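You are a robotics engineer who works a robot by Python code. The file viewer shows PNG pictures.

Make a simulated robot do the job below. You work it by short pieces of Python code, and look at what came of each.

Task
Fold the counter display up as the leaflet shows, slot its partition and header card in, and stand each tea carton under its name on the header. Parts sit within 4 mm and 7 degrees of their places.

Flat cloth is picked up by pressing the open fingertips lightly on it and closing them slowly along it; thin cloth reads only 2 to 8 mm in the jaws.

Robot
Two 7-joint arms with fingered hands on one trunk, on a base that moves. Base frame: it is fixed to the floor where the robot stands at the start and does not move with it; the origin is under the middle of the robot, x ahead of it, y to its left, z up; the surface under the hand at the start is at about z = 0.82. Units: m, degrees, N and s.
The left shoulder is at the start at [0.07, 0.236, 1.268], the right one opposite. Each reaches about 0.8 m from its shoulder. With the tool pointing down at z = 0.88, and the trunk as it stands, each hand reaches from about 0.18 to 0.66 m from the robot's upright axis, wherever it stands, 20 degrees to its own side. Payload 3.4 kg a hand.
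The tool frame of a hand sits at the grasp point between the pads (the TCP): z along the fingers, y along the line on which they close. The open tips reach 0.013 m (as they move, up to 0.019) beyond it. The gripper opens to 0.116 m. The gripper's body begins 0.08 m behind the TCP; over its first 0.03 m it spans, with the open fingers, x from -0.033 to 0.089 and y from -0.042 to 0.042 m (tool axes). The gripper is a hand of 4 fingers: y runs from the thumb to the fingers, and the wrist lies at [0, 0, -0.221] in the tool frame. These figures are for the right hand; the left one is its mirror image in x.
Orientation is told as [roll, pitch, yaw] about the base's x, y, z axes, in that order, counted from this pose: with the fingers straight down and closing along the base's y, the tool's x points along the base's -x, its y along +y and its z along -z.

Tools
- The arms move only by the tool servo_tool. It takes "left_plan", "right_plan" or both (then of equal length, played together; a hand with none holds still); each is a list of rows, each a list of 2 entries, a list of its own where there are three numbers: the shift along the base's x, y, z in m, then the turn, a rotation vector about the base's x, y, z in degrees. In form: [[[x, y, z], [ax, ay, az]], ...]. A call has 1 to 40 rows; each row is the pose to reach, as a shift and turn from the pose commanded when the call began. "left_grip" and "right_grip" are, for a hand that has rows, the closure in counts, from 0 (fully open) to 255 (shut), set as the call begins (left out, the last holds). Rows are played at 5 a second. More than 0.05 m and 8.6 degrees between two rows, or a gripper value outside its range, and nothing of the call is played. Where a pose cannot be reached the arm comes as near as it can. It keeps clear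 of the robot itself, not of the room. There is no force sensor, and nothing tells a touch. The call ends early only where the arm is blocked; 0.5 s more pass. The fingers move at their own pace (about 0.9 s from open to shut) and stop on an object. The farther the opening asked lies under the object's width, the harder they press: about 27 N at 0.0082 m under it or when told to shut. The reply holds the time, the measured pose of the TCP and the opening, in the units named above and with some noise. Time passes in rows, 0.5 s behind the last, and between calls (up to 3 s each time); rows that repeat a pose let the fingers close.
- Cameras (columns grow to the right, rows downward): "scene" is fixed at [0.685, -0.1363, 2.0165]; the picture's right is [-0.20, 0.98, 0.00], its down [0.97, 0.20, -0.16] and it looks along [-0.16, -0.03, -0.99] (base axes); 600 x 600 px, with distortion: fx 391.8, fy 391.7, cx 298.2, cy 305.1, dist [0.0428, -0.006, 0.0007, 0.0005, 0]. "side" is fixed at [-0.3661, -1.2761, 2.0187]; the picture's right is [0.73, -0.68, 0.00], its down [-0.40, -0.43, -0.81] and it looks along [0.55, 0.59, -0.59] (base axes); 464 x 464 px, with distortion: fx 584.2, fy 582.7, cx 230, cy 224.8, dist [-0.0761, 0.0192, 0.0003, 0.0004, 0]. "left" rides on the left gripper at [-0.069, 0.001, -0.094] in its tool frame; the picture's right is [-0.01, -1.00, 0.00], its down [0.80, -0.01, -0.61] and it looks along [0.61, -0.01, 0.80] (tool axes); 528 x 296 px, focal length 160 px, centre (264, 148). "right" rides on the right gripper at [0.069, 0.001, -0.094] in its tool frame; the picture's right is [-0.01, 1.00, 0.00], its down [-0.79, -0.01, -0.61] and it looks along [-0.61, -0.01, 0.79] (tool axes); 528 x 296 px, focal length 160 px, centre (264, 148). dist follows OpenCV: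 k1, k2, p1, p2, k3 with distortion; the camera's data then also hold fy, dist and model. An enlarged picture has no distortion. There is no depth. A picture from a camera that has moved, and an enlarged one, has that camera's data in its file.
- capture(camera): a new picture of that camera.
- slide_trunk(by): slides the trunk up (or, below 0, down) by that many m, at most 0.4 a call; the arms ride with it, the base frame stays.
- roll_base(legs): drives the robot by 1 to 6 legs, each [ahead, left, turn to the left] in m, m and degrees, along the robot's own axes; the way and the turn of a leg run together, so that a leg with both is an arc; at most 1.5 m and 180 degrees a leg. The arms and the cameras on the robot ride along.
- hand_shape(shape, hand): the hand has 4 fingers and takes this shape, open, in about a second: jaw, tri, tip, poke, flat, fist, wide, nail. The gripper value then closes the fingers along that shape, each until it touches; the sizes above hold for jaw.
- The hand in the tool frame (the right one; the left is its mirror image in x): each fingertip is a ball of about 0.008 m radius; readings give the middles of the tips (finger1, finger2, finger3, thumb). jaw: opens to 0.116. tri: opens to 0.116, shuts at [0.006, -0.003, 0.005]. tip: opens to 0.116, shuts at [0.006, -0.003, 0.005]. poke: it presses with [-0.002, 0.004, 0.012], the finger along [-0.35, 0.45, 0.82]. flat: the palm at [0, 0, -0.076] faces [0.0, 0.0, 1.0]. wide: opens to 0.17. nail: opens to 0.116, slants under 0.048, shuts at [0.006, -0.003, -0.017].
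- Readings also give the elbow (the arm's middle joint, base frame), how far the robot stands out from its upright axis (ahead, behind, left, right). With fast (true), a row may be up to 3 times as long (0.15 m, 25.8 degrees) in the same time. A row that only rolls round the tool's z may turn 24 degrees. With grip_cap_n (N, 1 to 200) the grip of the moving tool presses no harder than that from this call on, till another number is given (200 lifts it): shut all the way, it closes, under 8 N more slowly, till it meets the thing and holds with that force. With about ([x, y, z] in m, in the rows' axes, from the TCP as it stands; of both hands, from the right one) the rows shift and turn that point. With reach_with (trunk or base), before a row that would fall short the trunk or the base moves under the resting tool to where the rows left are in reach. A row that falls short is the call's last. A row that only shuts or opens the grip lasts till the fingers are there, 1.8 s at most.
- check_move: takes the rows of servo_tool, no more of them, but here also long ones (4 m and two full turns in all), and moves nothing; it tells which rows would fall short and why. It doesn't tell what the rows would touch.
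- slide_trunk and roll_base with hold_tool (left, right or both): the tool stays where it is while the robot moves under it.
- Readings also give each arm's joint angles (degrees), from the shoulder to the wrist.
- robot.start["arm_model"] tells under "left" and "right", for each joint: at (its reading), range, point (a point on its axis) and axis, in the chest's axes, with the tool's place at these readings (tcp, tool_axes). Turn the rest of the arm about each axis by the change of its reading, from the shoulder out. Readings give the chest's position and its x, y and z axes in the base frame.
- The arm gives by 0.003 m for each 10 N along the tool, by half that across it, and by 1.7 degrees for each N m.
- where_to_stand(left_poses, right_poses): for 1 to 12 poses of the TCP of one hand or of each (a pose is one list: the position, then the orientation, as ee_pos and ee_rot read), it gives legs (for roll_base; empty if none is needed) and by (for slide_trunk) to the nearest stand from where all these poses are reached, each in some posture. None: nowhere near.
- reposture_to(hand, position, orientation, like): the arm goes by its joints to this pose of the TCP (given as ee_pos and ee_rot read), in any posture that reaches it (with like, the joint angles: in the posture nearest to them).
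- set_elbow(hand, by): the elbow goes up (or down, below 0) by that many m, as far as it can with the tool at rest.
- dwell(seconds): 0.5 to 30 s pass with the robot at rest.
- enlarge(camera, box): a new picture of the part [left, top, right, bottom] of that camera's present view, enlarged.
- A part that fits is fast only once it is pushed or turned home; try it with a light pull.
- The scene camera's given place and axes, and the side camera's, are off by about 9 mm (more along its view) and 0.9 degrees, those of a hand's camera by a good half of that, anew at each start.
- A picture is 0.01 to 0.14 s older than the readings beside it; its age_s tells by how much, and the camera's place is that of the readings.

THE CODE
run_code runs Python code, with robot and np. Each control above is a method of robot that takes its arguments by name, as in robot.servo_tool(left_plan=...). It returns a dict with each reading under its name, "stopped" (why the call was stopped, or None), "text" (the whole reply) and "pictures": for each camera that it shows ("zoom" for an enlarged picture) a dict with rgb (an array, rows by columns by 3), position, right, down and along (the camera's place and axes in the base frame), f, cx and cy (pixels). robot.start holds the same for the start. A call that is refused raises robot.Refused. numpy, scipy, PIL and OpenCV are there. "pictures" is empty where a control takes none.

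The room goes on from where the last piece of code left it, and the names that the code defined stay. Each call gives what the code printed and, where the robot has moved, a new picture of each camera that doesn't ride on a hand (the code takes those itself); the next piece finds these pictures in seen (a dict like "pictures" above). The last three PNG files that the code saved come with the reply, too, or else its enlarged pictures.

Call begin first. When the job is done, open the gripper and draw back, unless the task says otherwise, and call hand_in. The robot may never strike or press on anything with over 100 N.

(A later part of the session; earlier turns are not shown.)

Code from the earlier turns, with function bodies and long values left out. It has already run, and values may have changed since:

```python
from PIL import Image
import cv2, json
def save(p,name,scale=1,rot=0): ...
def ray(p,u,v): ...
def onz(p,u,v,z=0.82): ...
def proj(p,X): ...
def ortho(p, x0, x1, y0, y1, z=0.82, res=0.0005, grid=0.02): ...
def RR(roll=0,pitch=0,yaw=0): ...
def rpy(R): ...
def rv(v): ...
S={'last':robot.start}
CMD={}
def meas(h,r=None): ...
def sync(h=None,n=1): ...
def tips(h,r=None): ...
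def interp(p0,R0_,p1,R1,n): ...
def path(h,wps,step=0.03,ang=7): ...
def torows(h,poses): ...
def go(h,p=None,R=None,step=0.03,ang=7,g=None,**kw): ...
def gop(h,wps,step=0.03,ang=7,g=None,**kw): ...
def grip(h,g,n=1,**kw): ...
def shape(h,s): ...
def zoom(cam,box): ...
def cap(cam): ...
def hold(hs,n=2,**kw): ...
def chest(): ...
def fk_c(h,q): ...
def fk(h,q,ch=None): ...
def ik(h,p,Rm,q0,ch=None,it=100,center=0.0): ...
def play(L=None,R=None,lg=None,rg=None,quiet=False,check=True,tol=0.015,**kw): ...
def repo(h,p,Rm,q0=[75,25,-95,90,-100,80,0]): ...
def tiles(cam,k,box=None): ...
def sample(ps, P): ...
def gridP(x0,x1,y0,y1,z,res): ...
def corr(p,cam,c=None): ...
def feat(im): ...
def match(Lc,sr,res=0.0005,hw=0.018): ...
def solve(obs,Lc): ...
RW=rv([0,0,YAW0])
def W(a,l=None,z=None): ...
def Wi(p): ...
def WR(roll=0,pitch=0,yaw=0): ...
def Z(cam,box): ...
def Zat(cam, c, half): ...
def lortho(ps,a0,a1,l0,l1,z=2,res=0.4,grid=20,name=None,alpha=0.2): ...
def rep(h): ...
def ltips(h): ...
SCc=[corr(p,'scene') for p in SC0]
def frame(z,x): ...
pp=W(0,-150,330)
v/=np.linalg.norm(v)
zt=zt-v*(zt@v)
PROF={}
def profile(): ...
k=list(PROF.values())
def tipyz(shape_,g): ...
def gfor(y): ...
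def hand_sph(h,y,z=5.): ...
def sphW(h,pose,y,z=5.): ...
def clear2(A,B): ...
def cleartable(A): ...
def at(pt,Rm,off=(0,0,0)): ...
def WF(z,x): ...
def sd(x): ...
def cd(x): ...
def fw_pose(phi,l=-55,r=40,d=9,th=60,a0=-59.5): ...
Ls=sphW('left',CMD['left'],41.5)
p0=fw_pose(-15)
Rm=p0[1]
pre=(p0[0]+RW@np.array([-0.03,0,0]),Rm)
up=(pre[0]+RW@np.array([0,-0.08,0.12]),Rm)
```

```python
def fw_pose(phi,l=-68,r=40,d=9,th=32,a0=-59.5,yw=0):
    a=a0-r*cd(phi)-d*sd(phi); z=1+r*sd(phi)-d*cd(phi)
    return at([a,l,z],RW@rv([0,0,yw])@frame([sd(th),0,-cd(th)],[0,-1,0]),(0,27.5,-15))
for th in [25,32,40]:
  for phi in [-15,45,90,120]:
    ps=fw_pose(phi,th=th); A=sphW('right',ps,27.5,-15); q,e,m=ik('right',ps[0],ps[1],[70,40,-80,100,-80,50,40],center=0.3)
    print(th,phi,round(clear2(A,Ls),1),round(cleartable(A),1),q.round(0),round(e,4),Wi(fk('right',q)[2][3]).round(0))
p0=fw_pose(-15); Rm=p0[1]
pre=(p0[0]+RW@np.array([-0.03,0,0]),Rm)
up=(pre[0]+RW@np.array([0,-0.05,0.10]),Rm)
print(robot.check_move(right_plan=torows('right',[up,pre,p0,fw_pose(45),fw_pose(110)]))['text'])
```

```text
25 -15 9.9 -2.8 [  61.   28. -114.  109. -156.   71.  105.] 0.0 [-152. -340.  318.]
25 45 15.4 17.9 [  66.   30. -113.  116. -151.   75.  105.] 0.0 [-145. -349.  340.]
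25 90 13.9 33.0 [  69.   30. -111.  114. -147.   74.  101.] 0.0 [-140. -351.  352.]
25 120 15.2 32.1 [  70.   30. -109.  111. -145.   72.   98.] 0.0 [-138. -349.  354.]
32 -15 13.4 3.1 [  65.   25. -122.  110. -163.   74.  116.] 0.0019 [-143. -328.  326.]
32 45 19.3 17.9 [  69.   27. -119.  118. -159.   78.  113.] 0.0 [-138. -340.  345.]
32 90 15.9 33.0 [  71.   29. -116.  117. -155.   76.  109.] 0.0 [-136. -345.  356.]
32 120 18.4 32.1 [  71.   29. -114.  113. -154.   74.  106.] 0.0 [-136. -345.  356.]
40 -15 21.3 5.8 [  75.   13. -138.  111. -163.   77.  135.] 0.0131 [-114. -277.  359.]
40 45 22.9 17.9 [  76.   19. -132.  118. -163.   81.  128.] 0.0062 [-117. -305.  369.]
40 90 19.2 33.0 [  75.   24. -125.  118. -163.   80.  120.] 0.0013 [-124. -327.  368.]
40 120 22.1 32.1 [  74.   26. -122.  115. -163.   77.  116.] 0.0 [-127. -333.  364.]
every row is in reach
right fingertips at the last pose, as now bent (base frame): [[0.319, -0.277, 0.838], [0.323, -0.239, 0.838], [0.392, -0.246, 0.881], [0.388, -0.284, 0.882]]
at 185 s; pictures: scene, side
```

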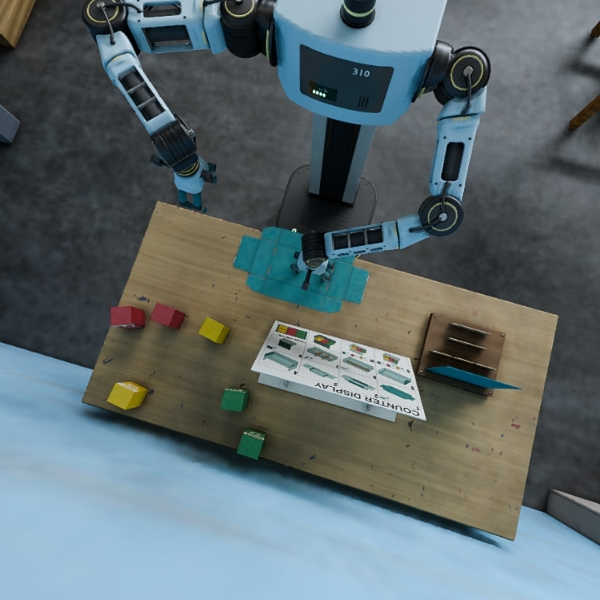

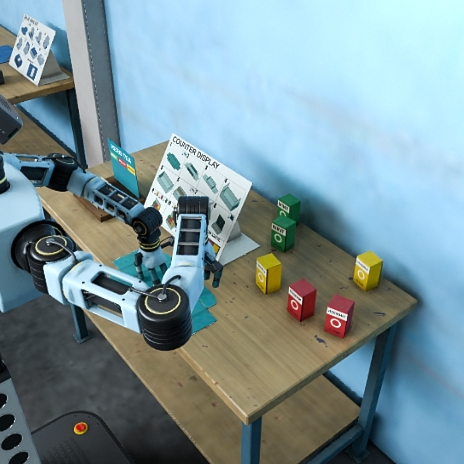

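```python
shape('right','nail'); grip('right',160,n=3)
p0=fw_pose(-8); Rm=p0[1]
pre=(p0[0]+RW@np.array([-0.028,0,0]),Rm)
up=(pre[0]+RW@np.array([0,-0.04,0.08]),Rm)
gop('right',[up]); gop('right',[(pre[0]+[0,0,0.03],Rm),pre],step=0.015); hold('right',1)
gop('right',[p0],step=0.007); print(ltips('right'))
save(cap('right'),'a.png',2)
play(R=[fw_pose(p) for p in np.arange(-4,46,5)]); rep('left')
save(cap('left'),'b.png',2); save(Zat('side',[-40,0,20],170),'c.png',2)
```

```text
right W [ -59.5 -281.4  248.9] rpy [ 0.2  0.  89.8] err [ 0.5 -1.4 -1.1] [ 0.   0.2 -0.2] w 0.0431 j [ 89  76 -84 126 -88  94  51]
right W [ -94.4 -107.3   69.1] rpy [-31.9   0.   90.1] err [0.2 0.7 0.7] [-0.   0.1  0.1] w 0.0431 j [  64   41 -113  134 -164   86  107]
right W [-95.5 -66.1 -11.9] rpy [-31.8   0.   90.1] err [-0.9  1.9 -0.3] [-0.   0.2  0.1] w 0.0431 j [  66   22 -126  115 -164   78  121]
right W [-95.4 -66.2 -11.9] rpy [-31.8   0.   90.1] err [-0.8  1.8 -0.3] [-0.   0.2  0.1] w 0.0431 j [  66   22 -126  115 -164   78  121]
right W [-66.3 -67.9 -10.9] rpy [-31.8   0.   90.1] err [0.3 0.1 0.7] [-0.   0.2  0.1] w 0.0431 j [  68   23 -124  112 -162   74  118]
[[-96.7 -86.4 -13.1]
 [-97.5 -49.2 -12.5]
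 [-51.  -49.7  15.4]
 [-50.9 -87.1  16.6]]
right W [-63.4 -67.4  21.9] rpy [-31.9  -0.1  90.1] err [ 0.9  0.6 -0.4] [0.1 0.1 0.1] w 0.0432 j [  72   25 -123  118 -158   77  117]
left W [-4.4 33.7 14.8] rpy [-0.1  0.  -0.1] err [ 0.6 -1.3  3.8] [-0.1  0.  -0.1] w 0.0655 j [  63   18  -94   83 -115   75  -22]
at 198 s; pictures: scene, side, a.png, b.png, c.png
```

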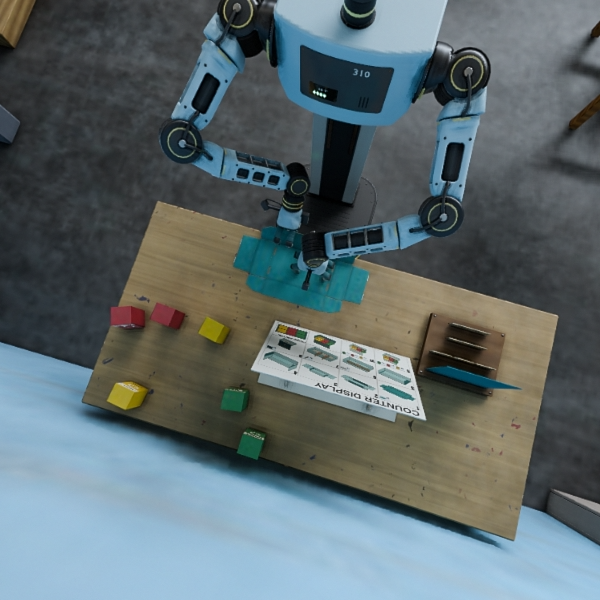

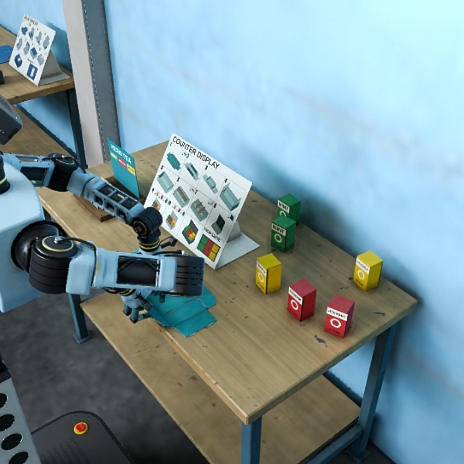

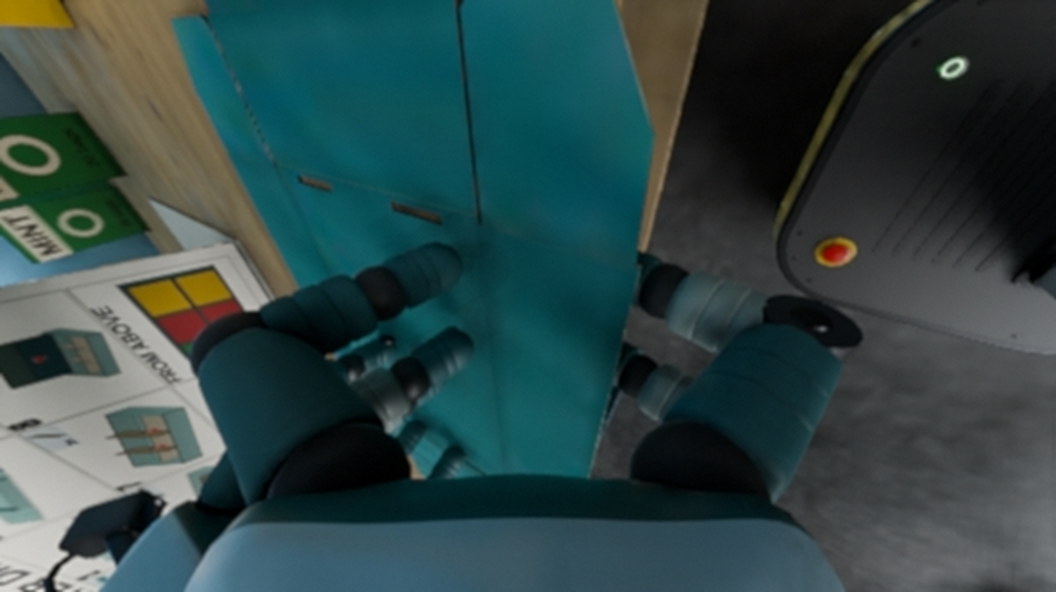

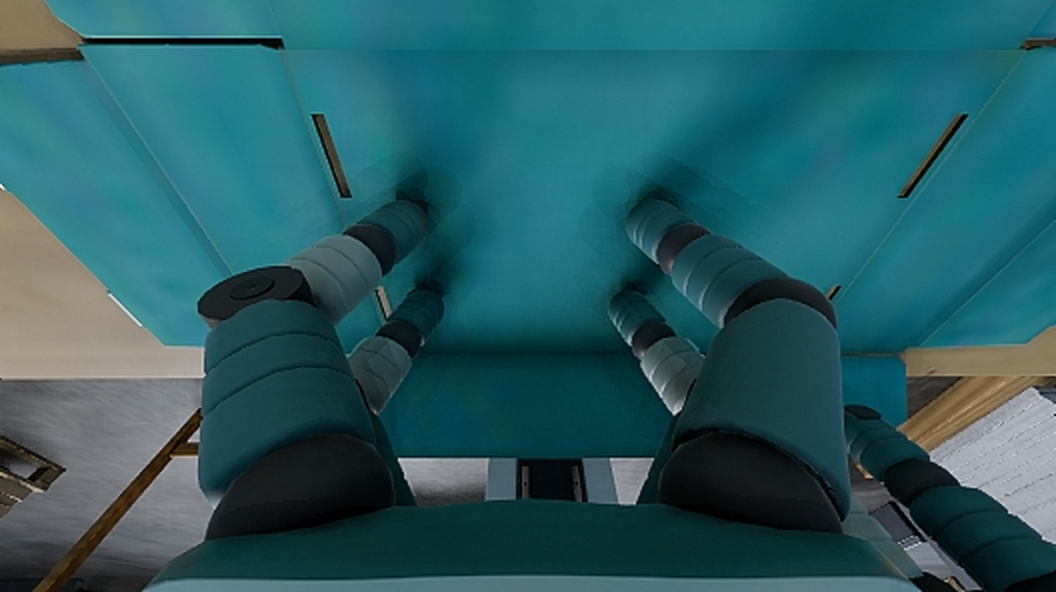

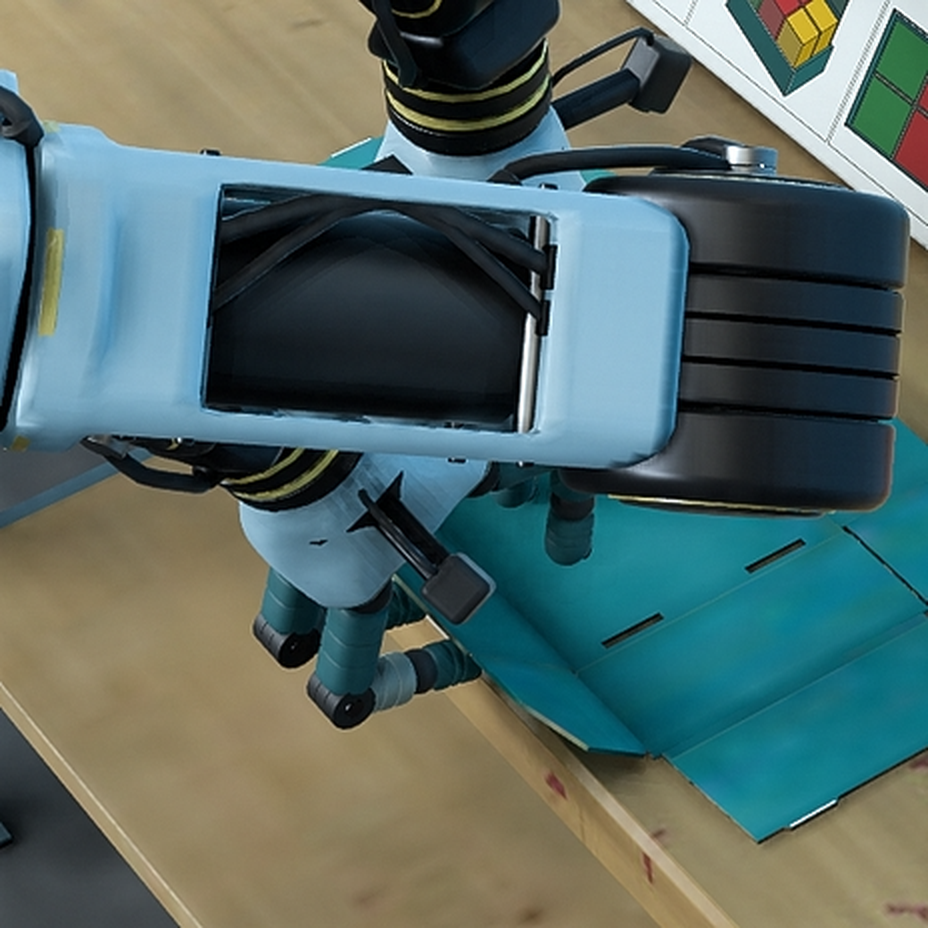

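```python
def tray(a=0,l=0,yaw=0,F=0,B=0,eFL=0,eFR=0,eBL=0,eBR=0,EL=0,ER=0,IL=0,IR=0,z=0):
    polys={}
    polys['base']=np.array([[-59.5,-99,0],[-59.5,99,0],[59.5,99,0],[59.5,-99,0]],float)
    for s,ph,nm,es in[(-1,F,'F',(eFL,eFR)),(1,B,'B',(eBL,eBR))]:
        e=np.array([s*cd(ph),0,sd(ph)]); n=np.array([-s*sd(ph),0,cd(ph)]); h=np.array([s*59.5,0,0]); L=np.array([0,1.,0])
        polys[nm]=np.array([h-98*L,h+98*L,h+98*L+51*e,h-98*L+51*e])
        for t,ea,n2 in[(1,es[0],'L'),(-1,es[1],'R')]:
            d=t*L*cd(ea)+n*sd(ea); o=h+t*98*L
            polys['e'+nm+n2]=np.array([o+u*d+v*e for u,v in[(0,1.5),(51.5,1.5),(54.5,5),(54.5,33.5),(30,48),(0,49.5)]])
    for t,ph,ps,nm in[(1,EL,IL,'L'),(-1,ER,IR,'R')]:
        A=np.array([1.,0,0]); dv=lambda x:np.array([0,t*cd(x),sd(x)])
        h=np.array([0,t*100.,0]); h1=h+52.5*dv(ph); h2=h1+4.7*dv(ph+ps/2); h3=h2+50.3*dv(ph+ps)
        polys['E'+nm]=np.array([h-59.5*A,h+59.5*A,h1+59.5*A,h1-59.5*A])
        polys['I'+nm]=np.array([h2-56.5*A,h2+56.5*A,h3+53.5*A,h3-53.5*A])
        for sa in(-1,1): polys['s%s%d'%(nm,sa)]=np.array([[sa*31+u,t*95.4+v,0] for u,v in[(-12.4,-1.9),(12.4,-1.9),(12.4,1.9),(-12.4,1.9)]])
    Rz=rv([0,0,yaw])
    return {k:v@Rz.T+[a,l,1.2+z] for k,v in polys.items()}
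def draw(p,polys,name=None,scale=2,col=(255,60,60),im=None,rot=0):
    if im is None: im=cv2.resize(np.asarray(p['rgb']).astype(np.uint8),None,fx=scale,fy=scale,interpolation=cv2.INTER_CUBIC)
    for v in (polys.values() if isinstance(polys,dict) else polys):
        v=np.array(v,float)
        for i in range(len(v)):
            X=W(v[i]+(v[(i+1)%len(v)]-v[i])*np.linspace(0,1,12)[:,None]); X=X[(X-p['position'])@p['along']>0.01]
            if len(X)<2: continue
            uv=(proj(p,X)+0.5)*scale-0.5
            cv2.polylines(im,[np.round(np.clip(uv,-1e4,1e4)*8).astype(np.int32)],False,col,1,cv2.LINE_AA,3)
    if name: Image.fromarray(np.rot90(im,rot).copy()).save(name)
    return im
def C(cam): return corr(cap(cam),cam)
play(R=[fw_pose(p) for p in np.arange(48,91,6)]); rep('left')
draw(C('right'),tray(F=90),'a.png')
play(R=[fw_pose(p) for p in np.arange(84,41,-6)]); hold('right',3)
p=C('right'); im=draw(p,tray(F=90)); im=draw(p,[tray(F=75)['F'],tray(F=75)['eFR']],im=im,col=(255,255,0)); draw(p,[tray(F=60)['F'],tray(F=60)['eFR']],'b.png',im=im,col=(0,255,0))
p=Zat('side',[-50,-110,20],100); im=draw(p,tray(F=90)); im=draw(p,[tray(F=75)['F'],tray(F=75)['eFR']],im=im,col=(255,255,0)); draw(p,[tray(F=60)['F'],tray(F=60)['eFR']],'c.png',im=im,col=(0,255,0));
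```

```text
right W [-36.2 -67.8  42.8] rpy [-31.9   0.   90.1] err [ 1.1  0.2 -0.1] [-0.   0.1  0.1] w 0.0431 j [  76   26 -121  117 -153   75  113]
left W [-4.1 34.2 15.1] rpy [-0.2 -0.2 -0.1] err [ 0.9 -0.8  4.1] [-0.2 -0.2 -0.1] w 0.0665 j [  63   18  -94   83 -115   75  -22]
right W [-63.9 -67.9  21.8] rpy [-31.9   0.   90. ] err [ 0.1  0.1 -1.1] [0.  0.1 0. ] w 0.0432 j [  72   25 -123  117 -158   77  117]
right W [-64.1 -67.8  21.7] rpy [-31.8   0.   90.1] err [-0.1  0.2 -1.2] [-0.   0.2  0.1] w 0.0432 j [  72   25 -123  118 -158   77  117]
at 203 s; pictures: scene, side, a.png, b.png, c.png
```

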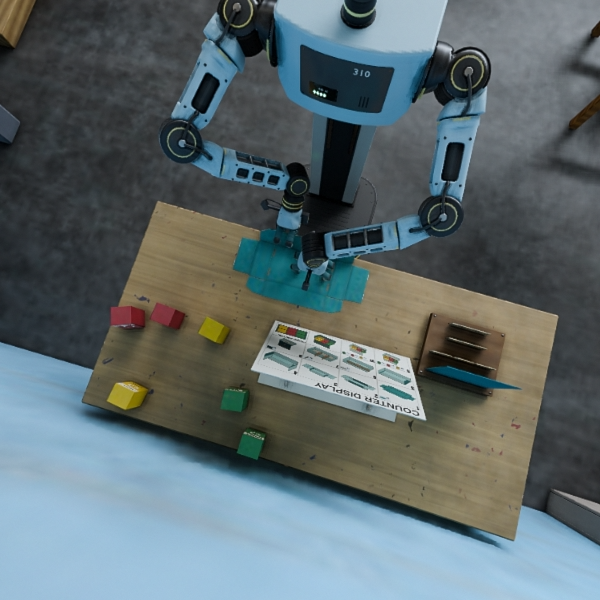

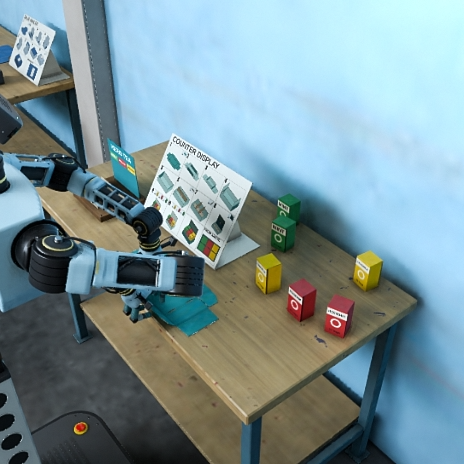

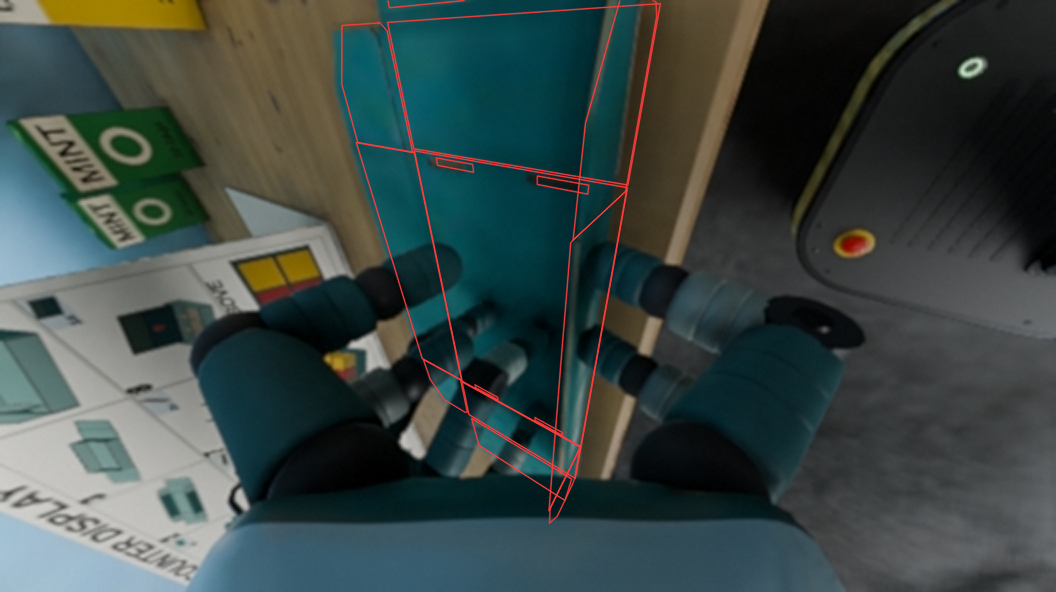

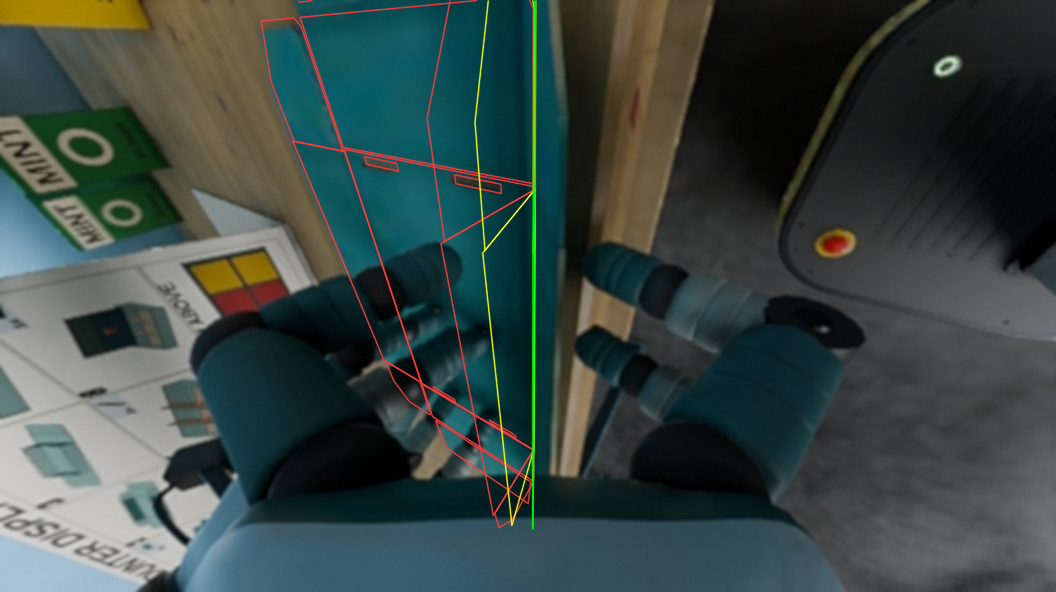

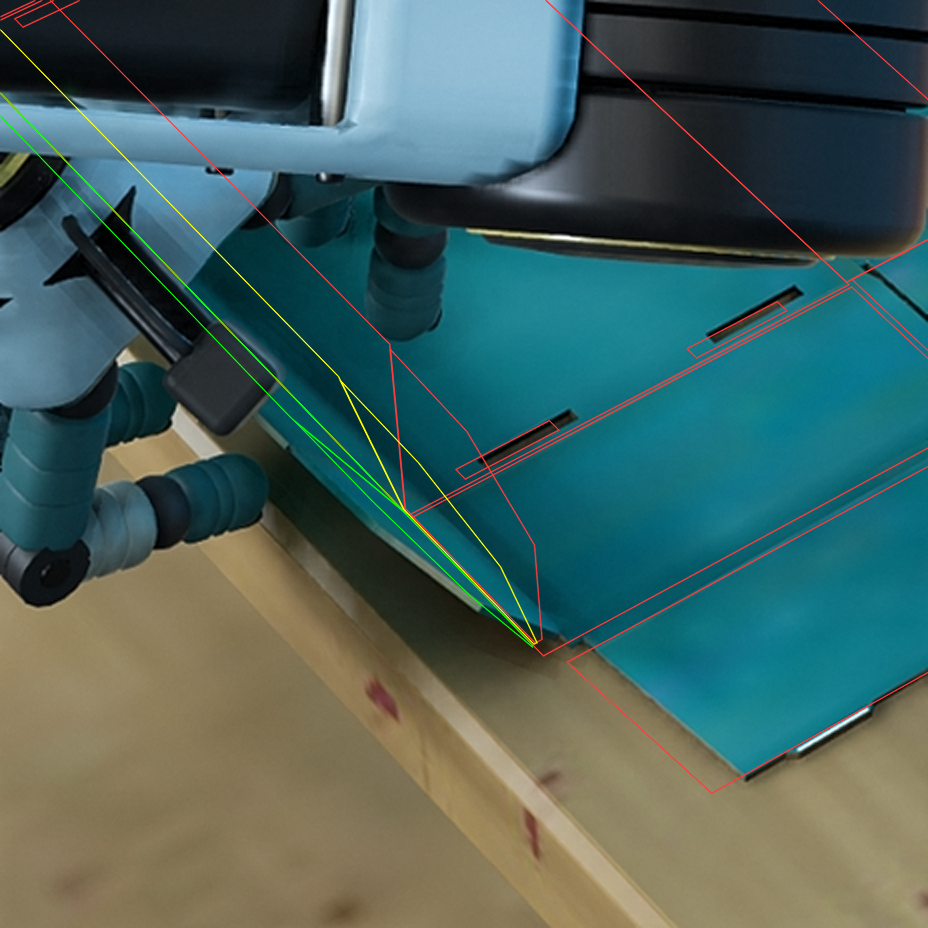

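```python
from scipy.optimize import minimize
from scipy.ndimage import map_coordinates
def fitslots(ps,g=(0,0,0),sr=12,ys=6):
    res=0.4; a0,a1,l0,l1=g[0]-75,g[0]+75,g[1]-135,g[1]+135
    ims=[lortho(p,a0,a1,l0,l1,z=1.5,res=res,grid=0).astype(np.float32) for p in ps]
    Fs=[]
    for im in ims:
        t=np.clip(((im[...,1]+im[...,2])/2-im[...,0])/(im.sum(-1)/3+15),-0.05,0.6); t[im.sum(-1)==0]=0.6
        Fs.append(cv2.GaussianBlur(t,(0,0),1.5))
    Fm=np.mean(Fs,0)
    pin=[];pout=[]
    for sa in(-1,1):
        for t in(-1,1):
            for u in np.linspace(-11.5,11.5,12):
                for v in(-1,0,1): pin.append([sa*31+u,t*95.4+v])
                for v in(-3.3,3.3): pout.append([sa*31+u,t*95.4+v])
            for u in(-14,14,-15,15):
                for v in(-1,0,1): pout.append([sa*31+u,t*95.4+v])
    pin=np.array(pin);pout=np.array(pout)
    def sc(x):
        Rz=rv([0,0,x[2]])[:2,:2]; f=lambda P_:map_coordinates(Fm,[(a1-(P_@Rz.T+x[:2])[:,0])/res,(l1-(P_@Rz.T+x[:2])[:,1])/res],order=1,mode='nearest').mean()
        return f(pin)-f(pout)
    best=min(([g[0]+da,g[1]+dl,g[2]+dy] for da in np.arange(-sr,sr+1,2.) for dl in np.arange(-sr,sr+1,1.5) for dy in np.arange(-ys,ys+.1,1.5)),key=lambda x:sc(np.array(x)))
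    s=minimize(sc,best,method='Nelder-Mead',options=dict(initial_simplex=np.array(best)+np.vstack([np.zeros(3),np.eye(3)]),xatol=0.02,fatol=1e-5))
    print('tray',s.x.round(2),'score',round(-s.fun,3)); return s.x
go('left',W(-5,35,30),step=0.01); go('left',W(15,37,30),g=64); hold('left',2)
TP=fitslots([C('left')])
go('left',W(15,37,17),step=0.01); go('left',W(15,37,8),step=0.002); hold('left',1)
p=C('left'); TP=fitslots([p]); draw(p,tray(*TP,F=48),'a.png')
draw(C('right'),tray(*TP,F=48),'b.png');
```

```text
left W [-5.7 34.6 30.1] rpy [ 0.1  0.1 -0.1] err [-0.7 -0.4  0.1] [ 0.1  0.1 -0.1] w 0.0652 j [  64   20  -93   86 -114   77  -21]
left W [15.6 36.  30.2] rpy [ 0.1  0.2 -0.1] err [ 0.6 -1.   0.2] [ 0.1  0.2 -0.1] w 0.088 j [  65   18  -92   80 -113   77  -25]
left W [15.4 36.5 29.7] rpy [ 0.1  0.1 -0.1] err [ 0.4 -0.5 -0.3] [ 0.1  0.1 -0.1] w 0.0882 j [  64   18  -92   80 -113   76  -25]
tray [ 3.61 -0.02  1.65] score 0.191
left W [16.5 38.2 16. ] rpy [ 0.1  0.1 -0.2] err [ 1.5  1.2 -1. ] [ 0.1  0.1 -0.2] w 0.0882 j [  64   17  -93   78 -114   75  -26]
left W [15.7 37.1 14. ] rpy [ 0.1  0.2 -0.1] err [0.7 0.1 6. ] [ 0.1  0.2 -0.1] w 0.086 j [  63   17  -93   77 -114   75  -26]
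left W [15.7 37.  14. ] rpy [-0.   0.2 -0.1] err [0.7 0.  6. ] [ 0.   0.2 -0.1] w 0.0859 j [  63   17  -93   77 -114   75  -26]
tray [ 5.6  -0.11  1.27] score 0.19
at 208 s; pictures: scene, side, a.png, b.png
```

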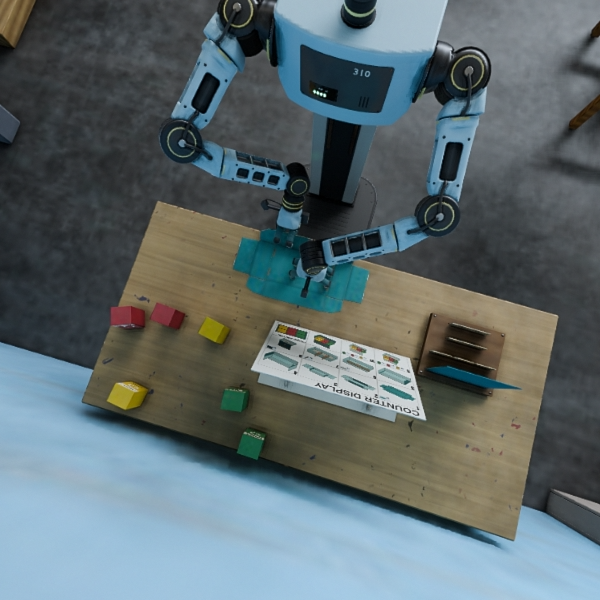

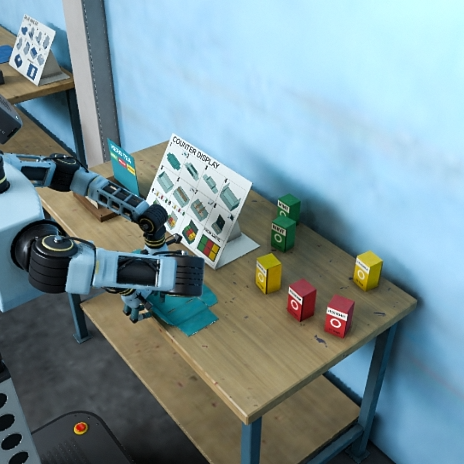

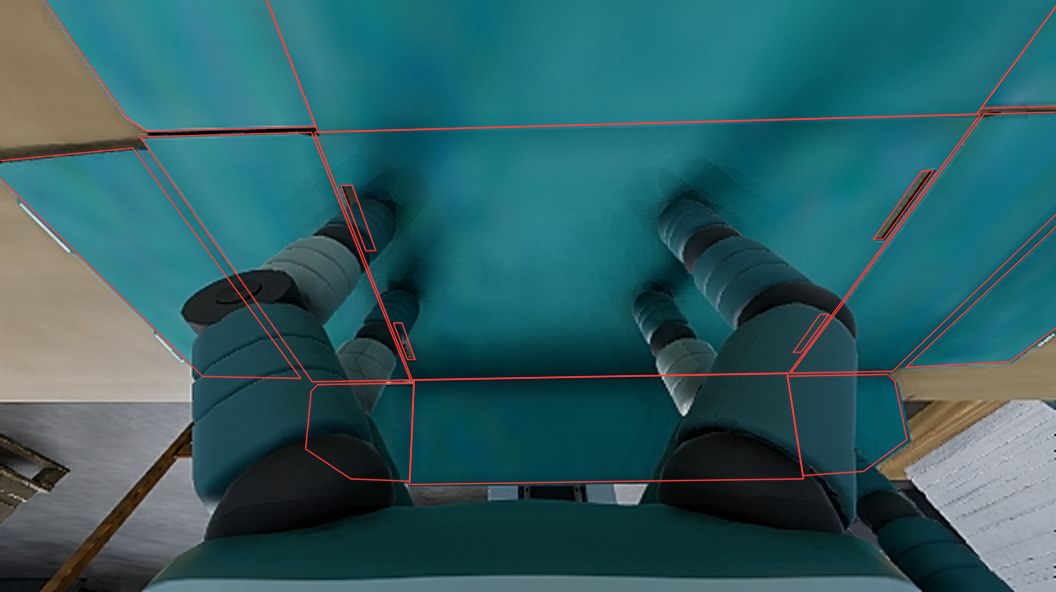

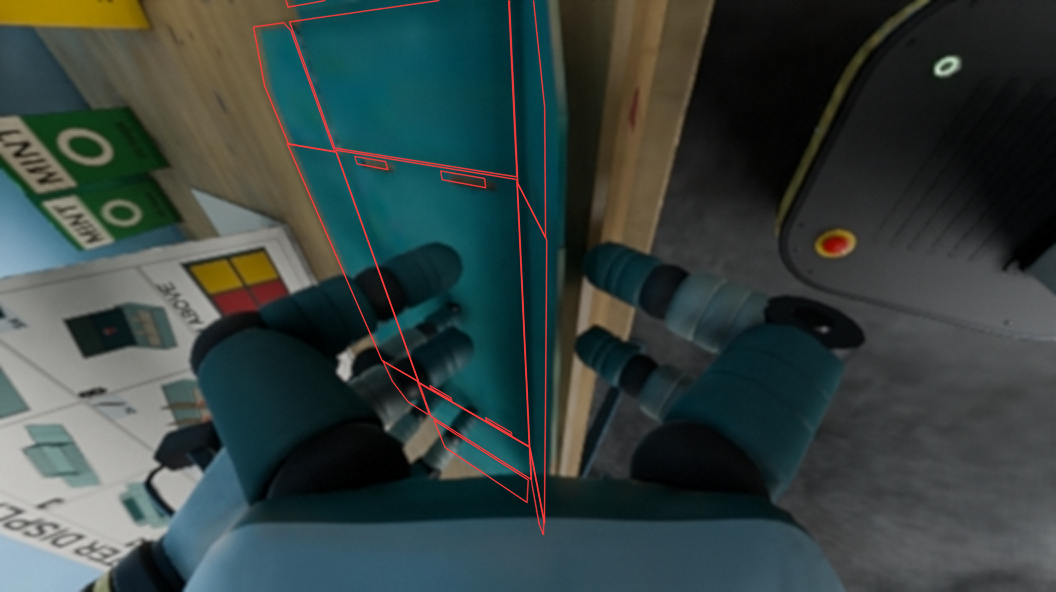

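```python
TP=np.array([4.5,0,1.5])
def T(pt,Rm=None,off=(0,0,0),tp=None):
    # pose from a point and frame given in the tray's own frame
    tp=TP if tp is None else tp; Rz=rv([0,0,tp[2]])
    return at(Rz@np.array(pt,float)+[tp[0],tp[1],0],RW@Rz@Rm,off)
def fw_pose(phi,l=-68,r=42,d=9,th=32):
    a=-59.5-r*cd(phi)-d*sd(phi); z=1+r*sd(phi)-d*cd(phi)
    return T([a,l,z],frame([sd(th),0,-cd(th)],[0,-1,0]),(0,27.5,-15))
Ls=sphW('left',meas('left'),51.5)
print([round(clear2(sphW('right',fw_pose(p,th=32-max(0,p-90)*0.3),27.5,-15),Ls),1) for p in (90,110,130,140)])
play(R=[fw_pose(p,th=32-max(0,p-90)*0.3) for p in np.arange(42,133,6)]); hold('right',2); rep('left')
p=C('right'); TP1=fitslots([C('left'),p],TP); draw(p,tray(*TP1,F=130),'a.png')
play(R=[fw_pose(p,th=32-max(0,p-90)*0.3) for p in np.arange(126,59,-6)]); hold('right',3)
p=C('right'); im=draw(p,tray(*TP1,F=90)); draw(p,[tray(*TP1,F=75)['F'],tray(*TP1,F=75)['eFR']],'b.png',im=im,col=(255,255,0));
```

```text
[np.float64(17.9), np.float64(13.9), np.float64(15.3), np.float64(11.4)]
right W [ -1.6 -67.7  34.6] rpy [-19.3  -0.1  91.5] err [-0.7  0.5  1.4] [0.1 0.1 0. ] w 0.043 j [  79   26 -116  105 -131   63   94]
right W [ -1.2 -67.7  34.9] rpy [-19.3   0.   91.4] err [-0.3  0.4  1.7] [-0.   0.1 -0.1] w 0.0431 j [  79   26 -116  105 -131   63   94]
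left W [15.6 36.8 14.1] rpy [-0.1 -0.4  0. ] err [ 0.6 -0.2  6.1] [-0.1 -0.4 -0. ] w 0.0876 j [  63   17  -93   78 -114   74  -26]
tray [ 2.89 -0.16  1.56] score 0.128
right W [-51.5 -70.3  34.6] rpy [-32.2  -0.1  91.6] err [-0.8 -0.8 -0.1] [ 0.1 -0.2  0.1] w 0.0436 j [  75   26 -123  118 -156   75  115]
right W [-51.5 -70.6  34.5] rpy [-32.2  -0.1  91.6] err [-0.7 -1.1 -0.2] [ 0.1 -0.2  0.1] w 0.0436 j [  75   26 -123  118 -156   75  115]
at 217 s; pictures: scene, side, a.png, b.png
```

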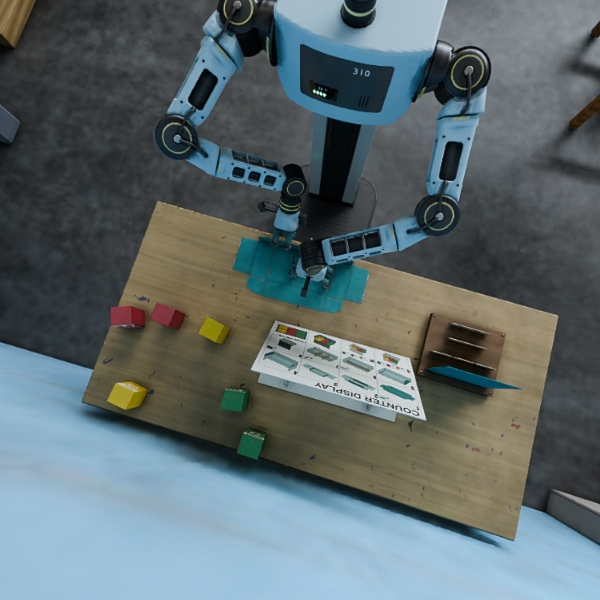

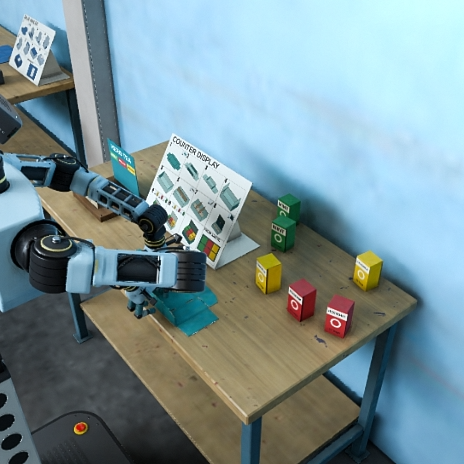

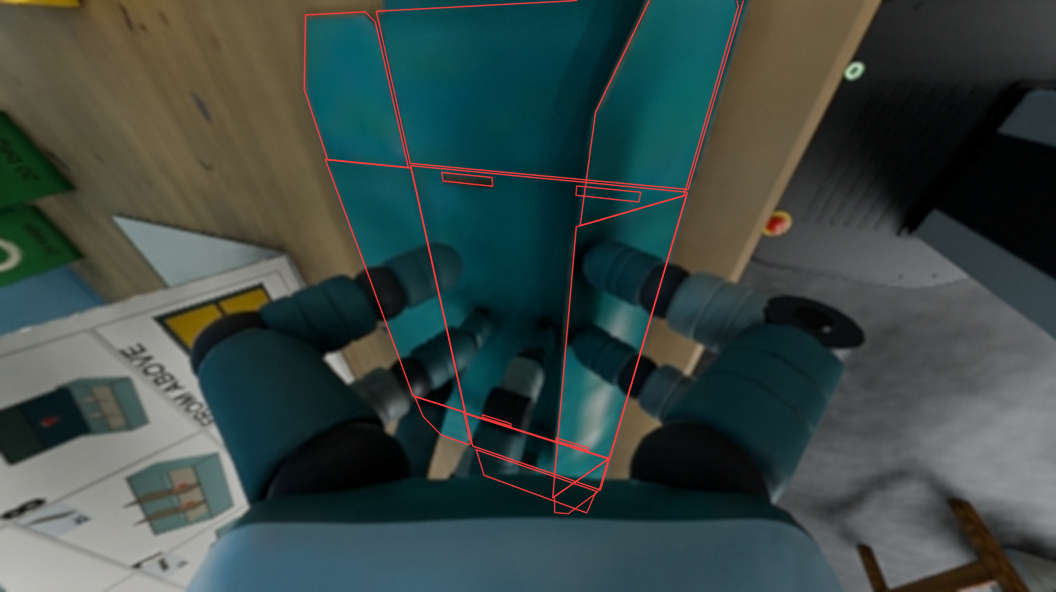

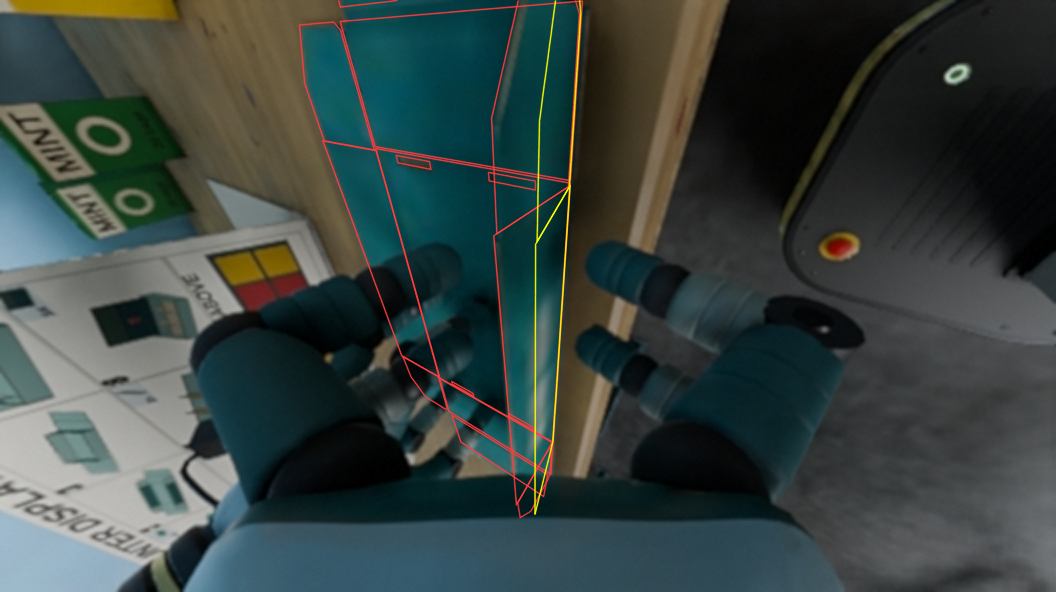

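```python
def tri(obs):
    A=np.zeros((3,3)); b=np.zeros(3)
    for p,u,v in obs:
        o,d=ray(p,u,v); M=np.eye(3)-np.outer(d,d); A+=M; b+=M@o
    return Wi(np.linalg.solve(A,b)).round(1)
sc=corr(robot.start['pictures']['scene'],'scene'); si=corr(robot.start['pictures']['side'],'side')
for a,b in [((251,370),(252,182)),((425,420),(174,134)),((276,321),(215,270)),((410,358),(143,209))]: print(tri([(sc,*a),(si,*b)]))
p,Rm=CMD['right']; gop('right',[(p+RW@[-0.015,0,0.07],Rm)],step=0.015)
go('left',W(15,37,110),step=0.02)
play(L=path('left',[(W(20,230,170),WR(0,0,90))]),R=path('right',[(W(-60,-300,170),WR(0,0,90))]))
def look(g=None,name='a.png',**ang):
    global TP
    p=Zat('scene',[TP[0],TP[1],20],230); TP=fitslots([p],TP if g is None else g)
    draw(p,tray(*TP,**ang),name,scale=1.8,rot=2); return p
p=look(F=89)
save(Zat('side',[0,0,20],190),'b.png',2)
```

```text
[329.8 -23.7 266.6]
[324.2 392.5 260.1]
[180.7 -27.1   0.6]
[173.2 390.9   9.8]
right W [-66.1 -70.2 106.3] rpy [-32.2  -0.1  91.6] err [-0.3 -0.7  1.6] [ 0.1 -0.2  0.1] w 0.0436 j [  82   30 -118  130 -148   82  114]
left W [ 13.4  37.1 109. ] rpy [ 0.   0.1 -0.1] err [-1.6  0.1 -1. ] [ 0.   0.1 -0.1] w 0.0874 j [  71   21  -88   90 -108   85  -22]
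left W [ 20.6 229.9 170.4] rpy [ 0.1  0.  90. ] err [ 0.6 -0.1  0.4] [-0.   0.1 -0. ] w 0.0874 j [  70   54  -75  105 -102   91   48]
right W [ -59.  -298.8  169.9] rpy [ 0.1 -0.1 90.1] err [ 1.   1.2 -0.1] [0.1 0.1 0.1] w 0.0436 j [ 104   77 -116  125  -95   78   48]
tray [3.24 0.57 1.43] score 0.388
at 224 s; pictures: scene, side, a.png, b.png
```

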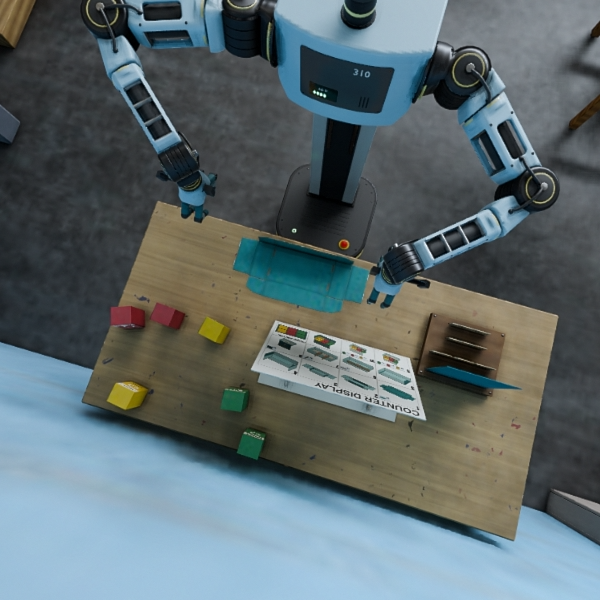

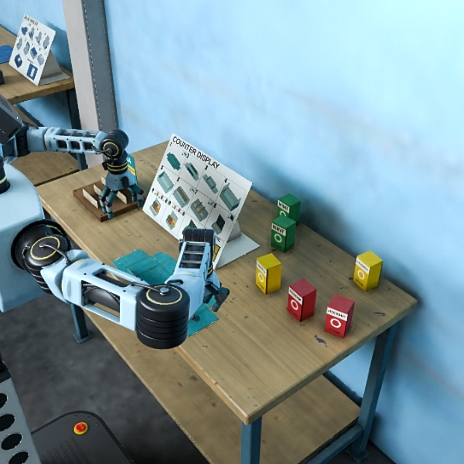

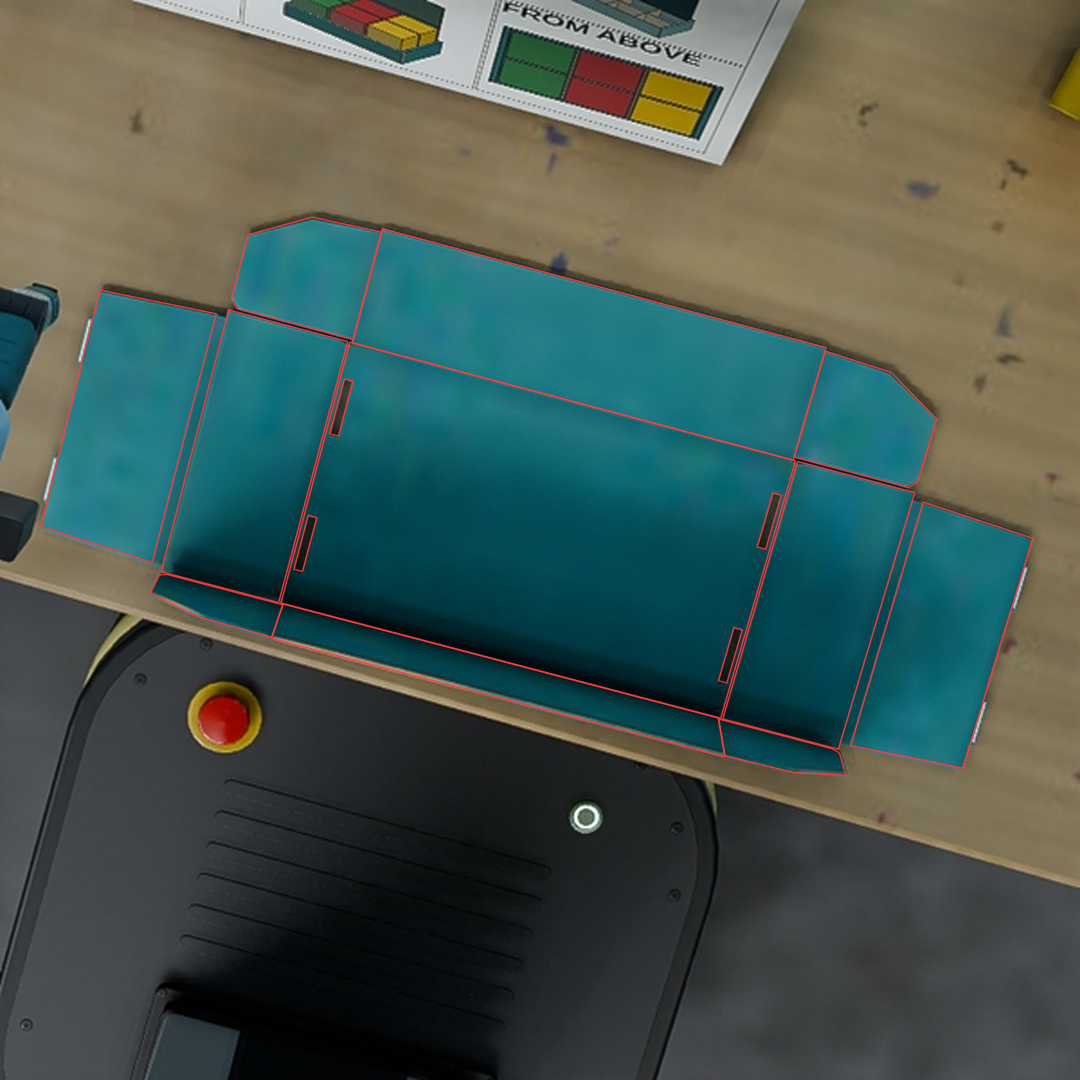

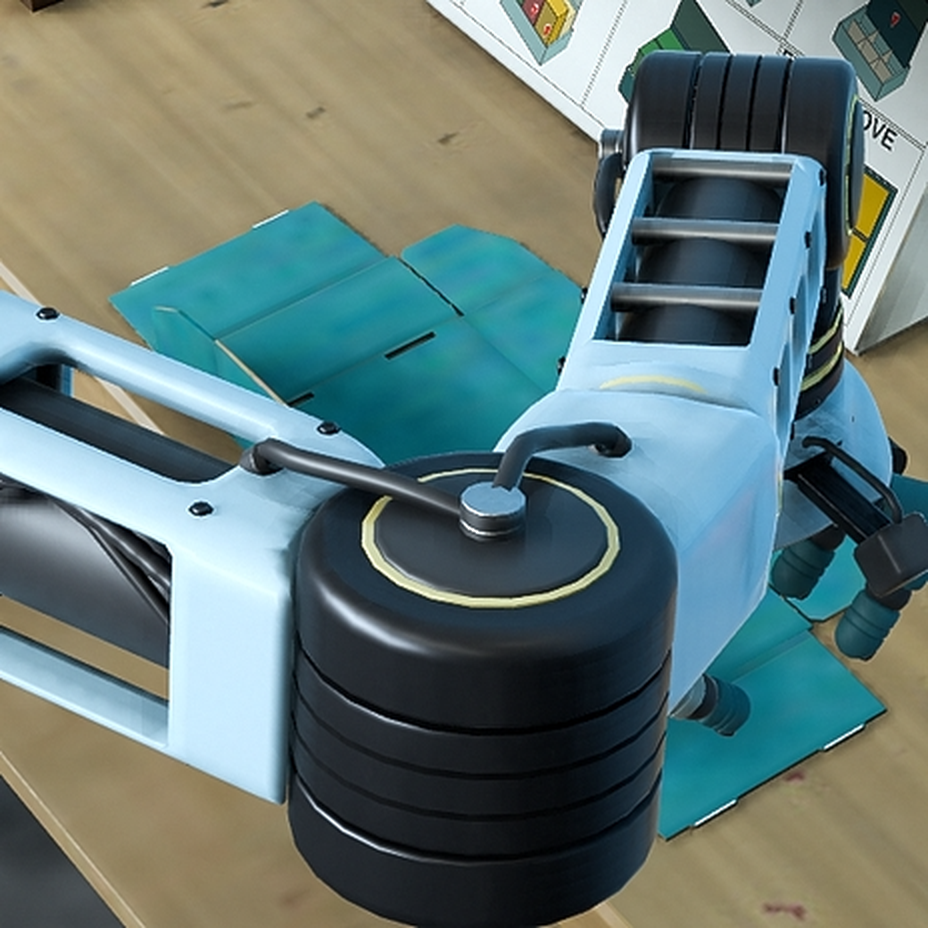

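```python
def leafclear(A):
    c,r_=A; n=np.array([-1,0,0.57])/np.hypot(1,0.57); u=np.array([0.57,0,1])/np.hypot(1,0.57)
    d=c-[178,0,0]; s=np.clip(d@u,0,305); l=np.clip(c[:,1],-27,392)
    q=np.array([178,0,0])+s[:,None]*u; q[:,1]=l
    return (np.linalg.norm(c-q,axis=1)-r_).min()
go('right',W(60,-330,120),WR(0,0,90))
th=24
Fg=frame([sd(th),0,-cd(th)],[0,-1,0])
gp=T([-59.5,45,24],Fg,(0,0,5))
gop('left',[(gp[0]+[0,0,0.10],gp[1])],g=185); 
gop('left',[(gp[0]+[0,0,0.045],gp[1]),gp],step=0.012); hold('left',1)
draw(C('left'),tray(*TP,F=89),'a.png')
grip('left',255,n=4,grip_cap_n=15); print(ltips('left'))
go('left',gp[0]+[0,0,0.02],step=0.005); hold('left',2)
draw(C('left'),tray(*TP,F=89,z=20),'b.png'); draw(C('right'),tray(*TP,F=89,z=20),'c.png');
```

```text
right W [  60.6 -328.1  120.2] rpy [ 0.2 -0.3 90.2] err [0.6 1.9 0.2] [0.3 0.2 0.2] w 0.0436 j [  96   57 -117   90  -86   68   31]
left W [-58.   44.4 127.3] rpy [-24.1   0.   91.3] err [ 1.4  0.3 -1.3] [ 0.  -0.1 -0.1] w 0.0329 j [  62   30  -90  125 -142   94   94]
left W [-59.6  43.9  29.1] rpy [-23.9   0.   91.3] err [-0.2 -0.1  0.5] [-0.   0.1 -0.1] w 0.0329 j [  55   28  -99  113 -154   82   95]
left W [-60.   43.8  28.8] rpy [-23.9   0.   91.3] err [-0.6 -0.3  0.2] [-0.   0.1 -0.1] w 0.0329 j [  54   28  -99  113 -154   82   95]
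left W [-60.   43.8  28.7] rpy [-23.9   0.   91.3] err [-0.6 -0.3  0.1] [-0.   0.1 -0.1] w 0.0006 j [  54   28  -99  113 -154   82   95]
[[-63.   63.4  22.3]
 [-62.8  24.5  22.2]
 [-52.1  24.8  27.2]
 [-52.6  62.9  28. ]]
left W [-58.6  42.9  48.2] rpy [-23.9   0.   91.3] err [ 0.8 -1.1 -0.4] [-0.   0.1 -0.1] w 0.0006 j [  56   29  -97  116 -152   85   95]
left W [-58.9  42.9  48.5] rpy [-23.9   0.   91.3] err [ 0.5 -1.2 -0.1] [-0.   0.1 -0.1] w 0.0006 j [  56   29  -97  116 -152   85   95]
at 234 s; pictures: scene, side, a.png, b.png, c.png
```

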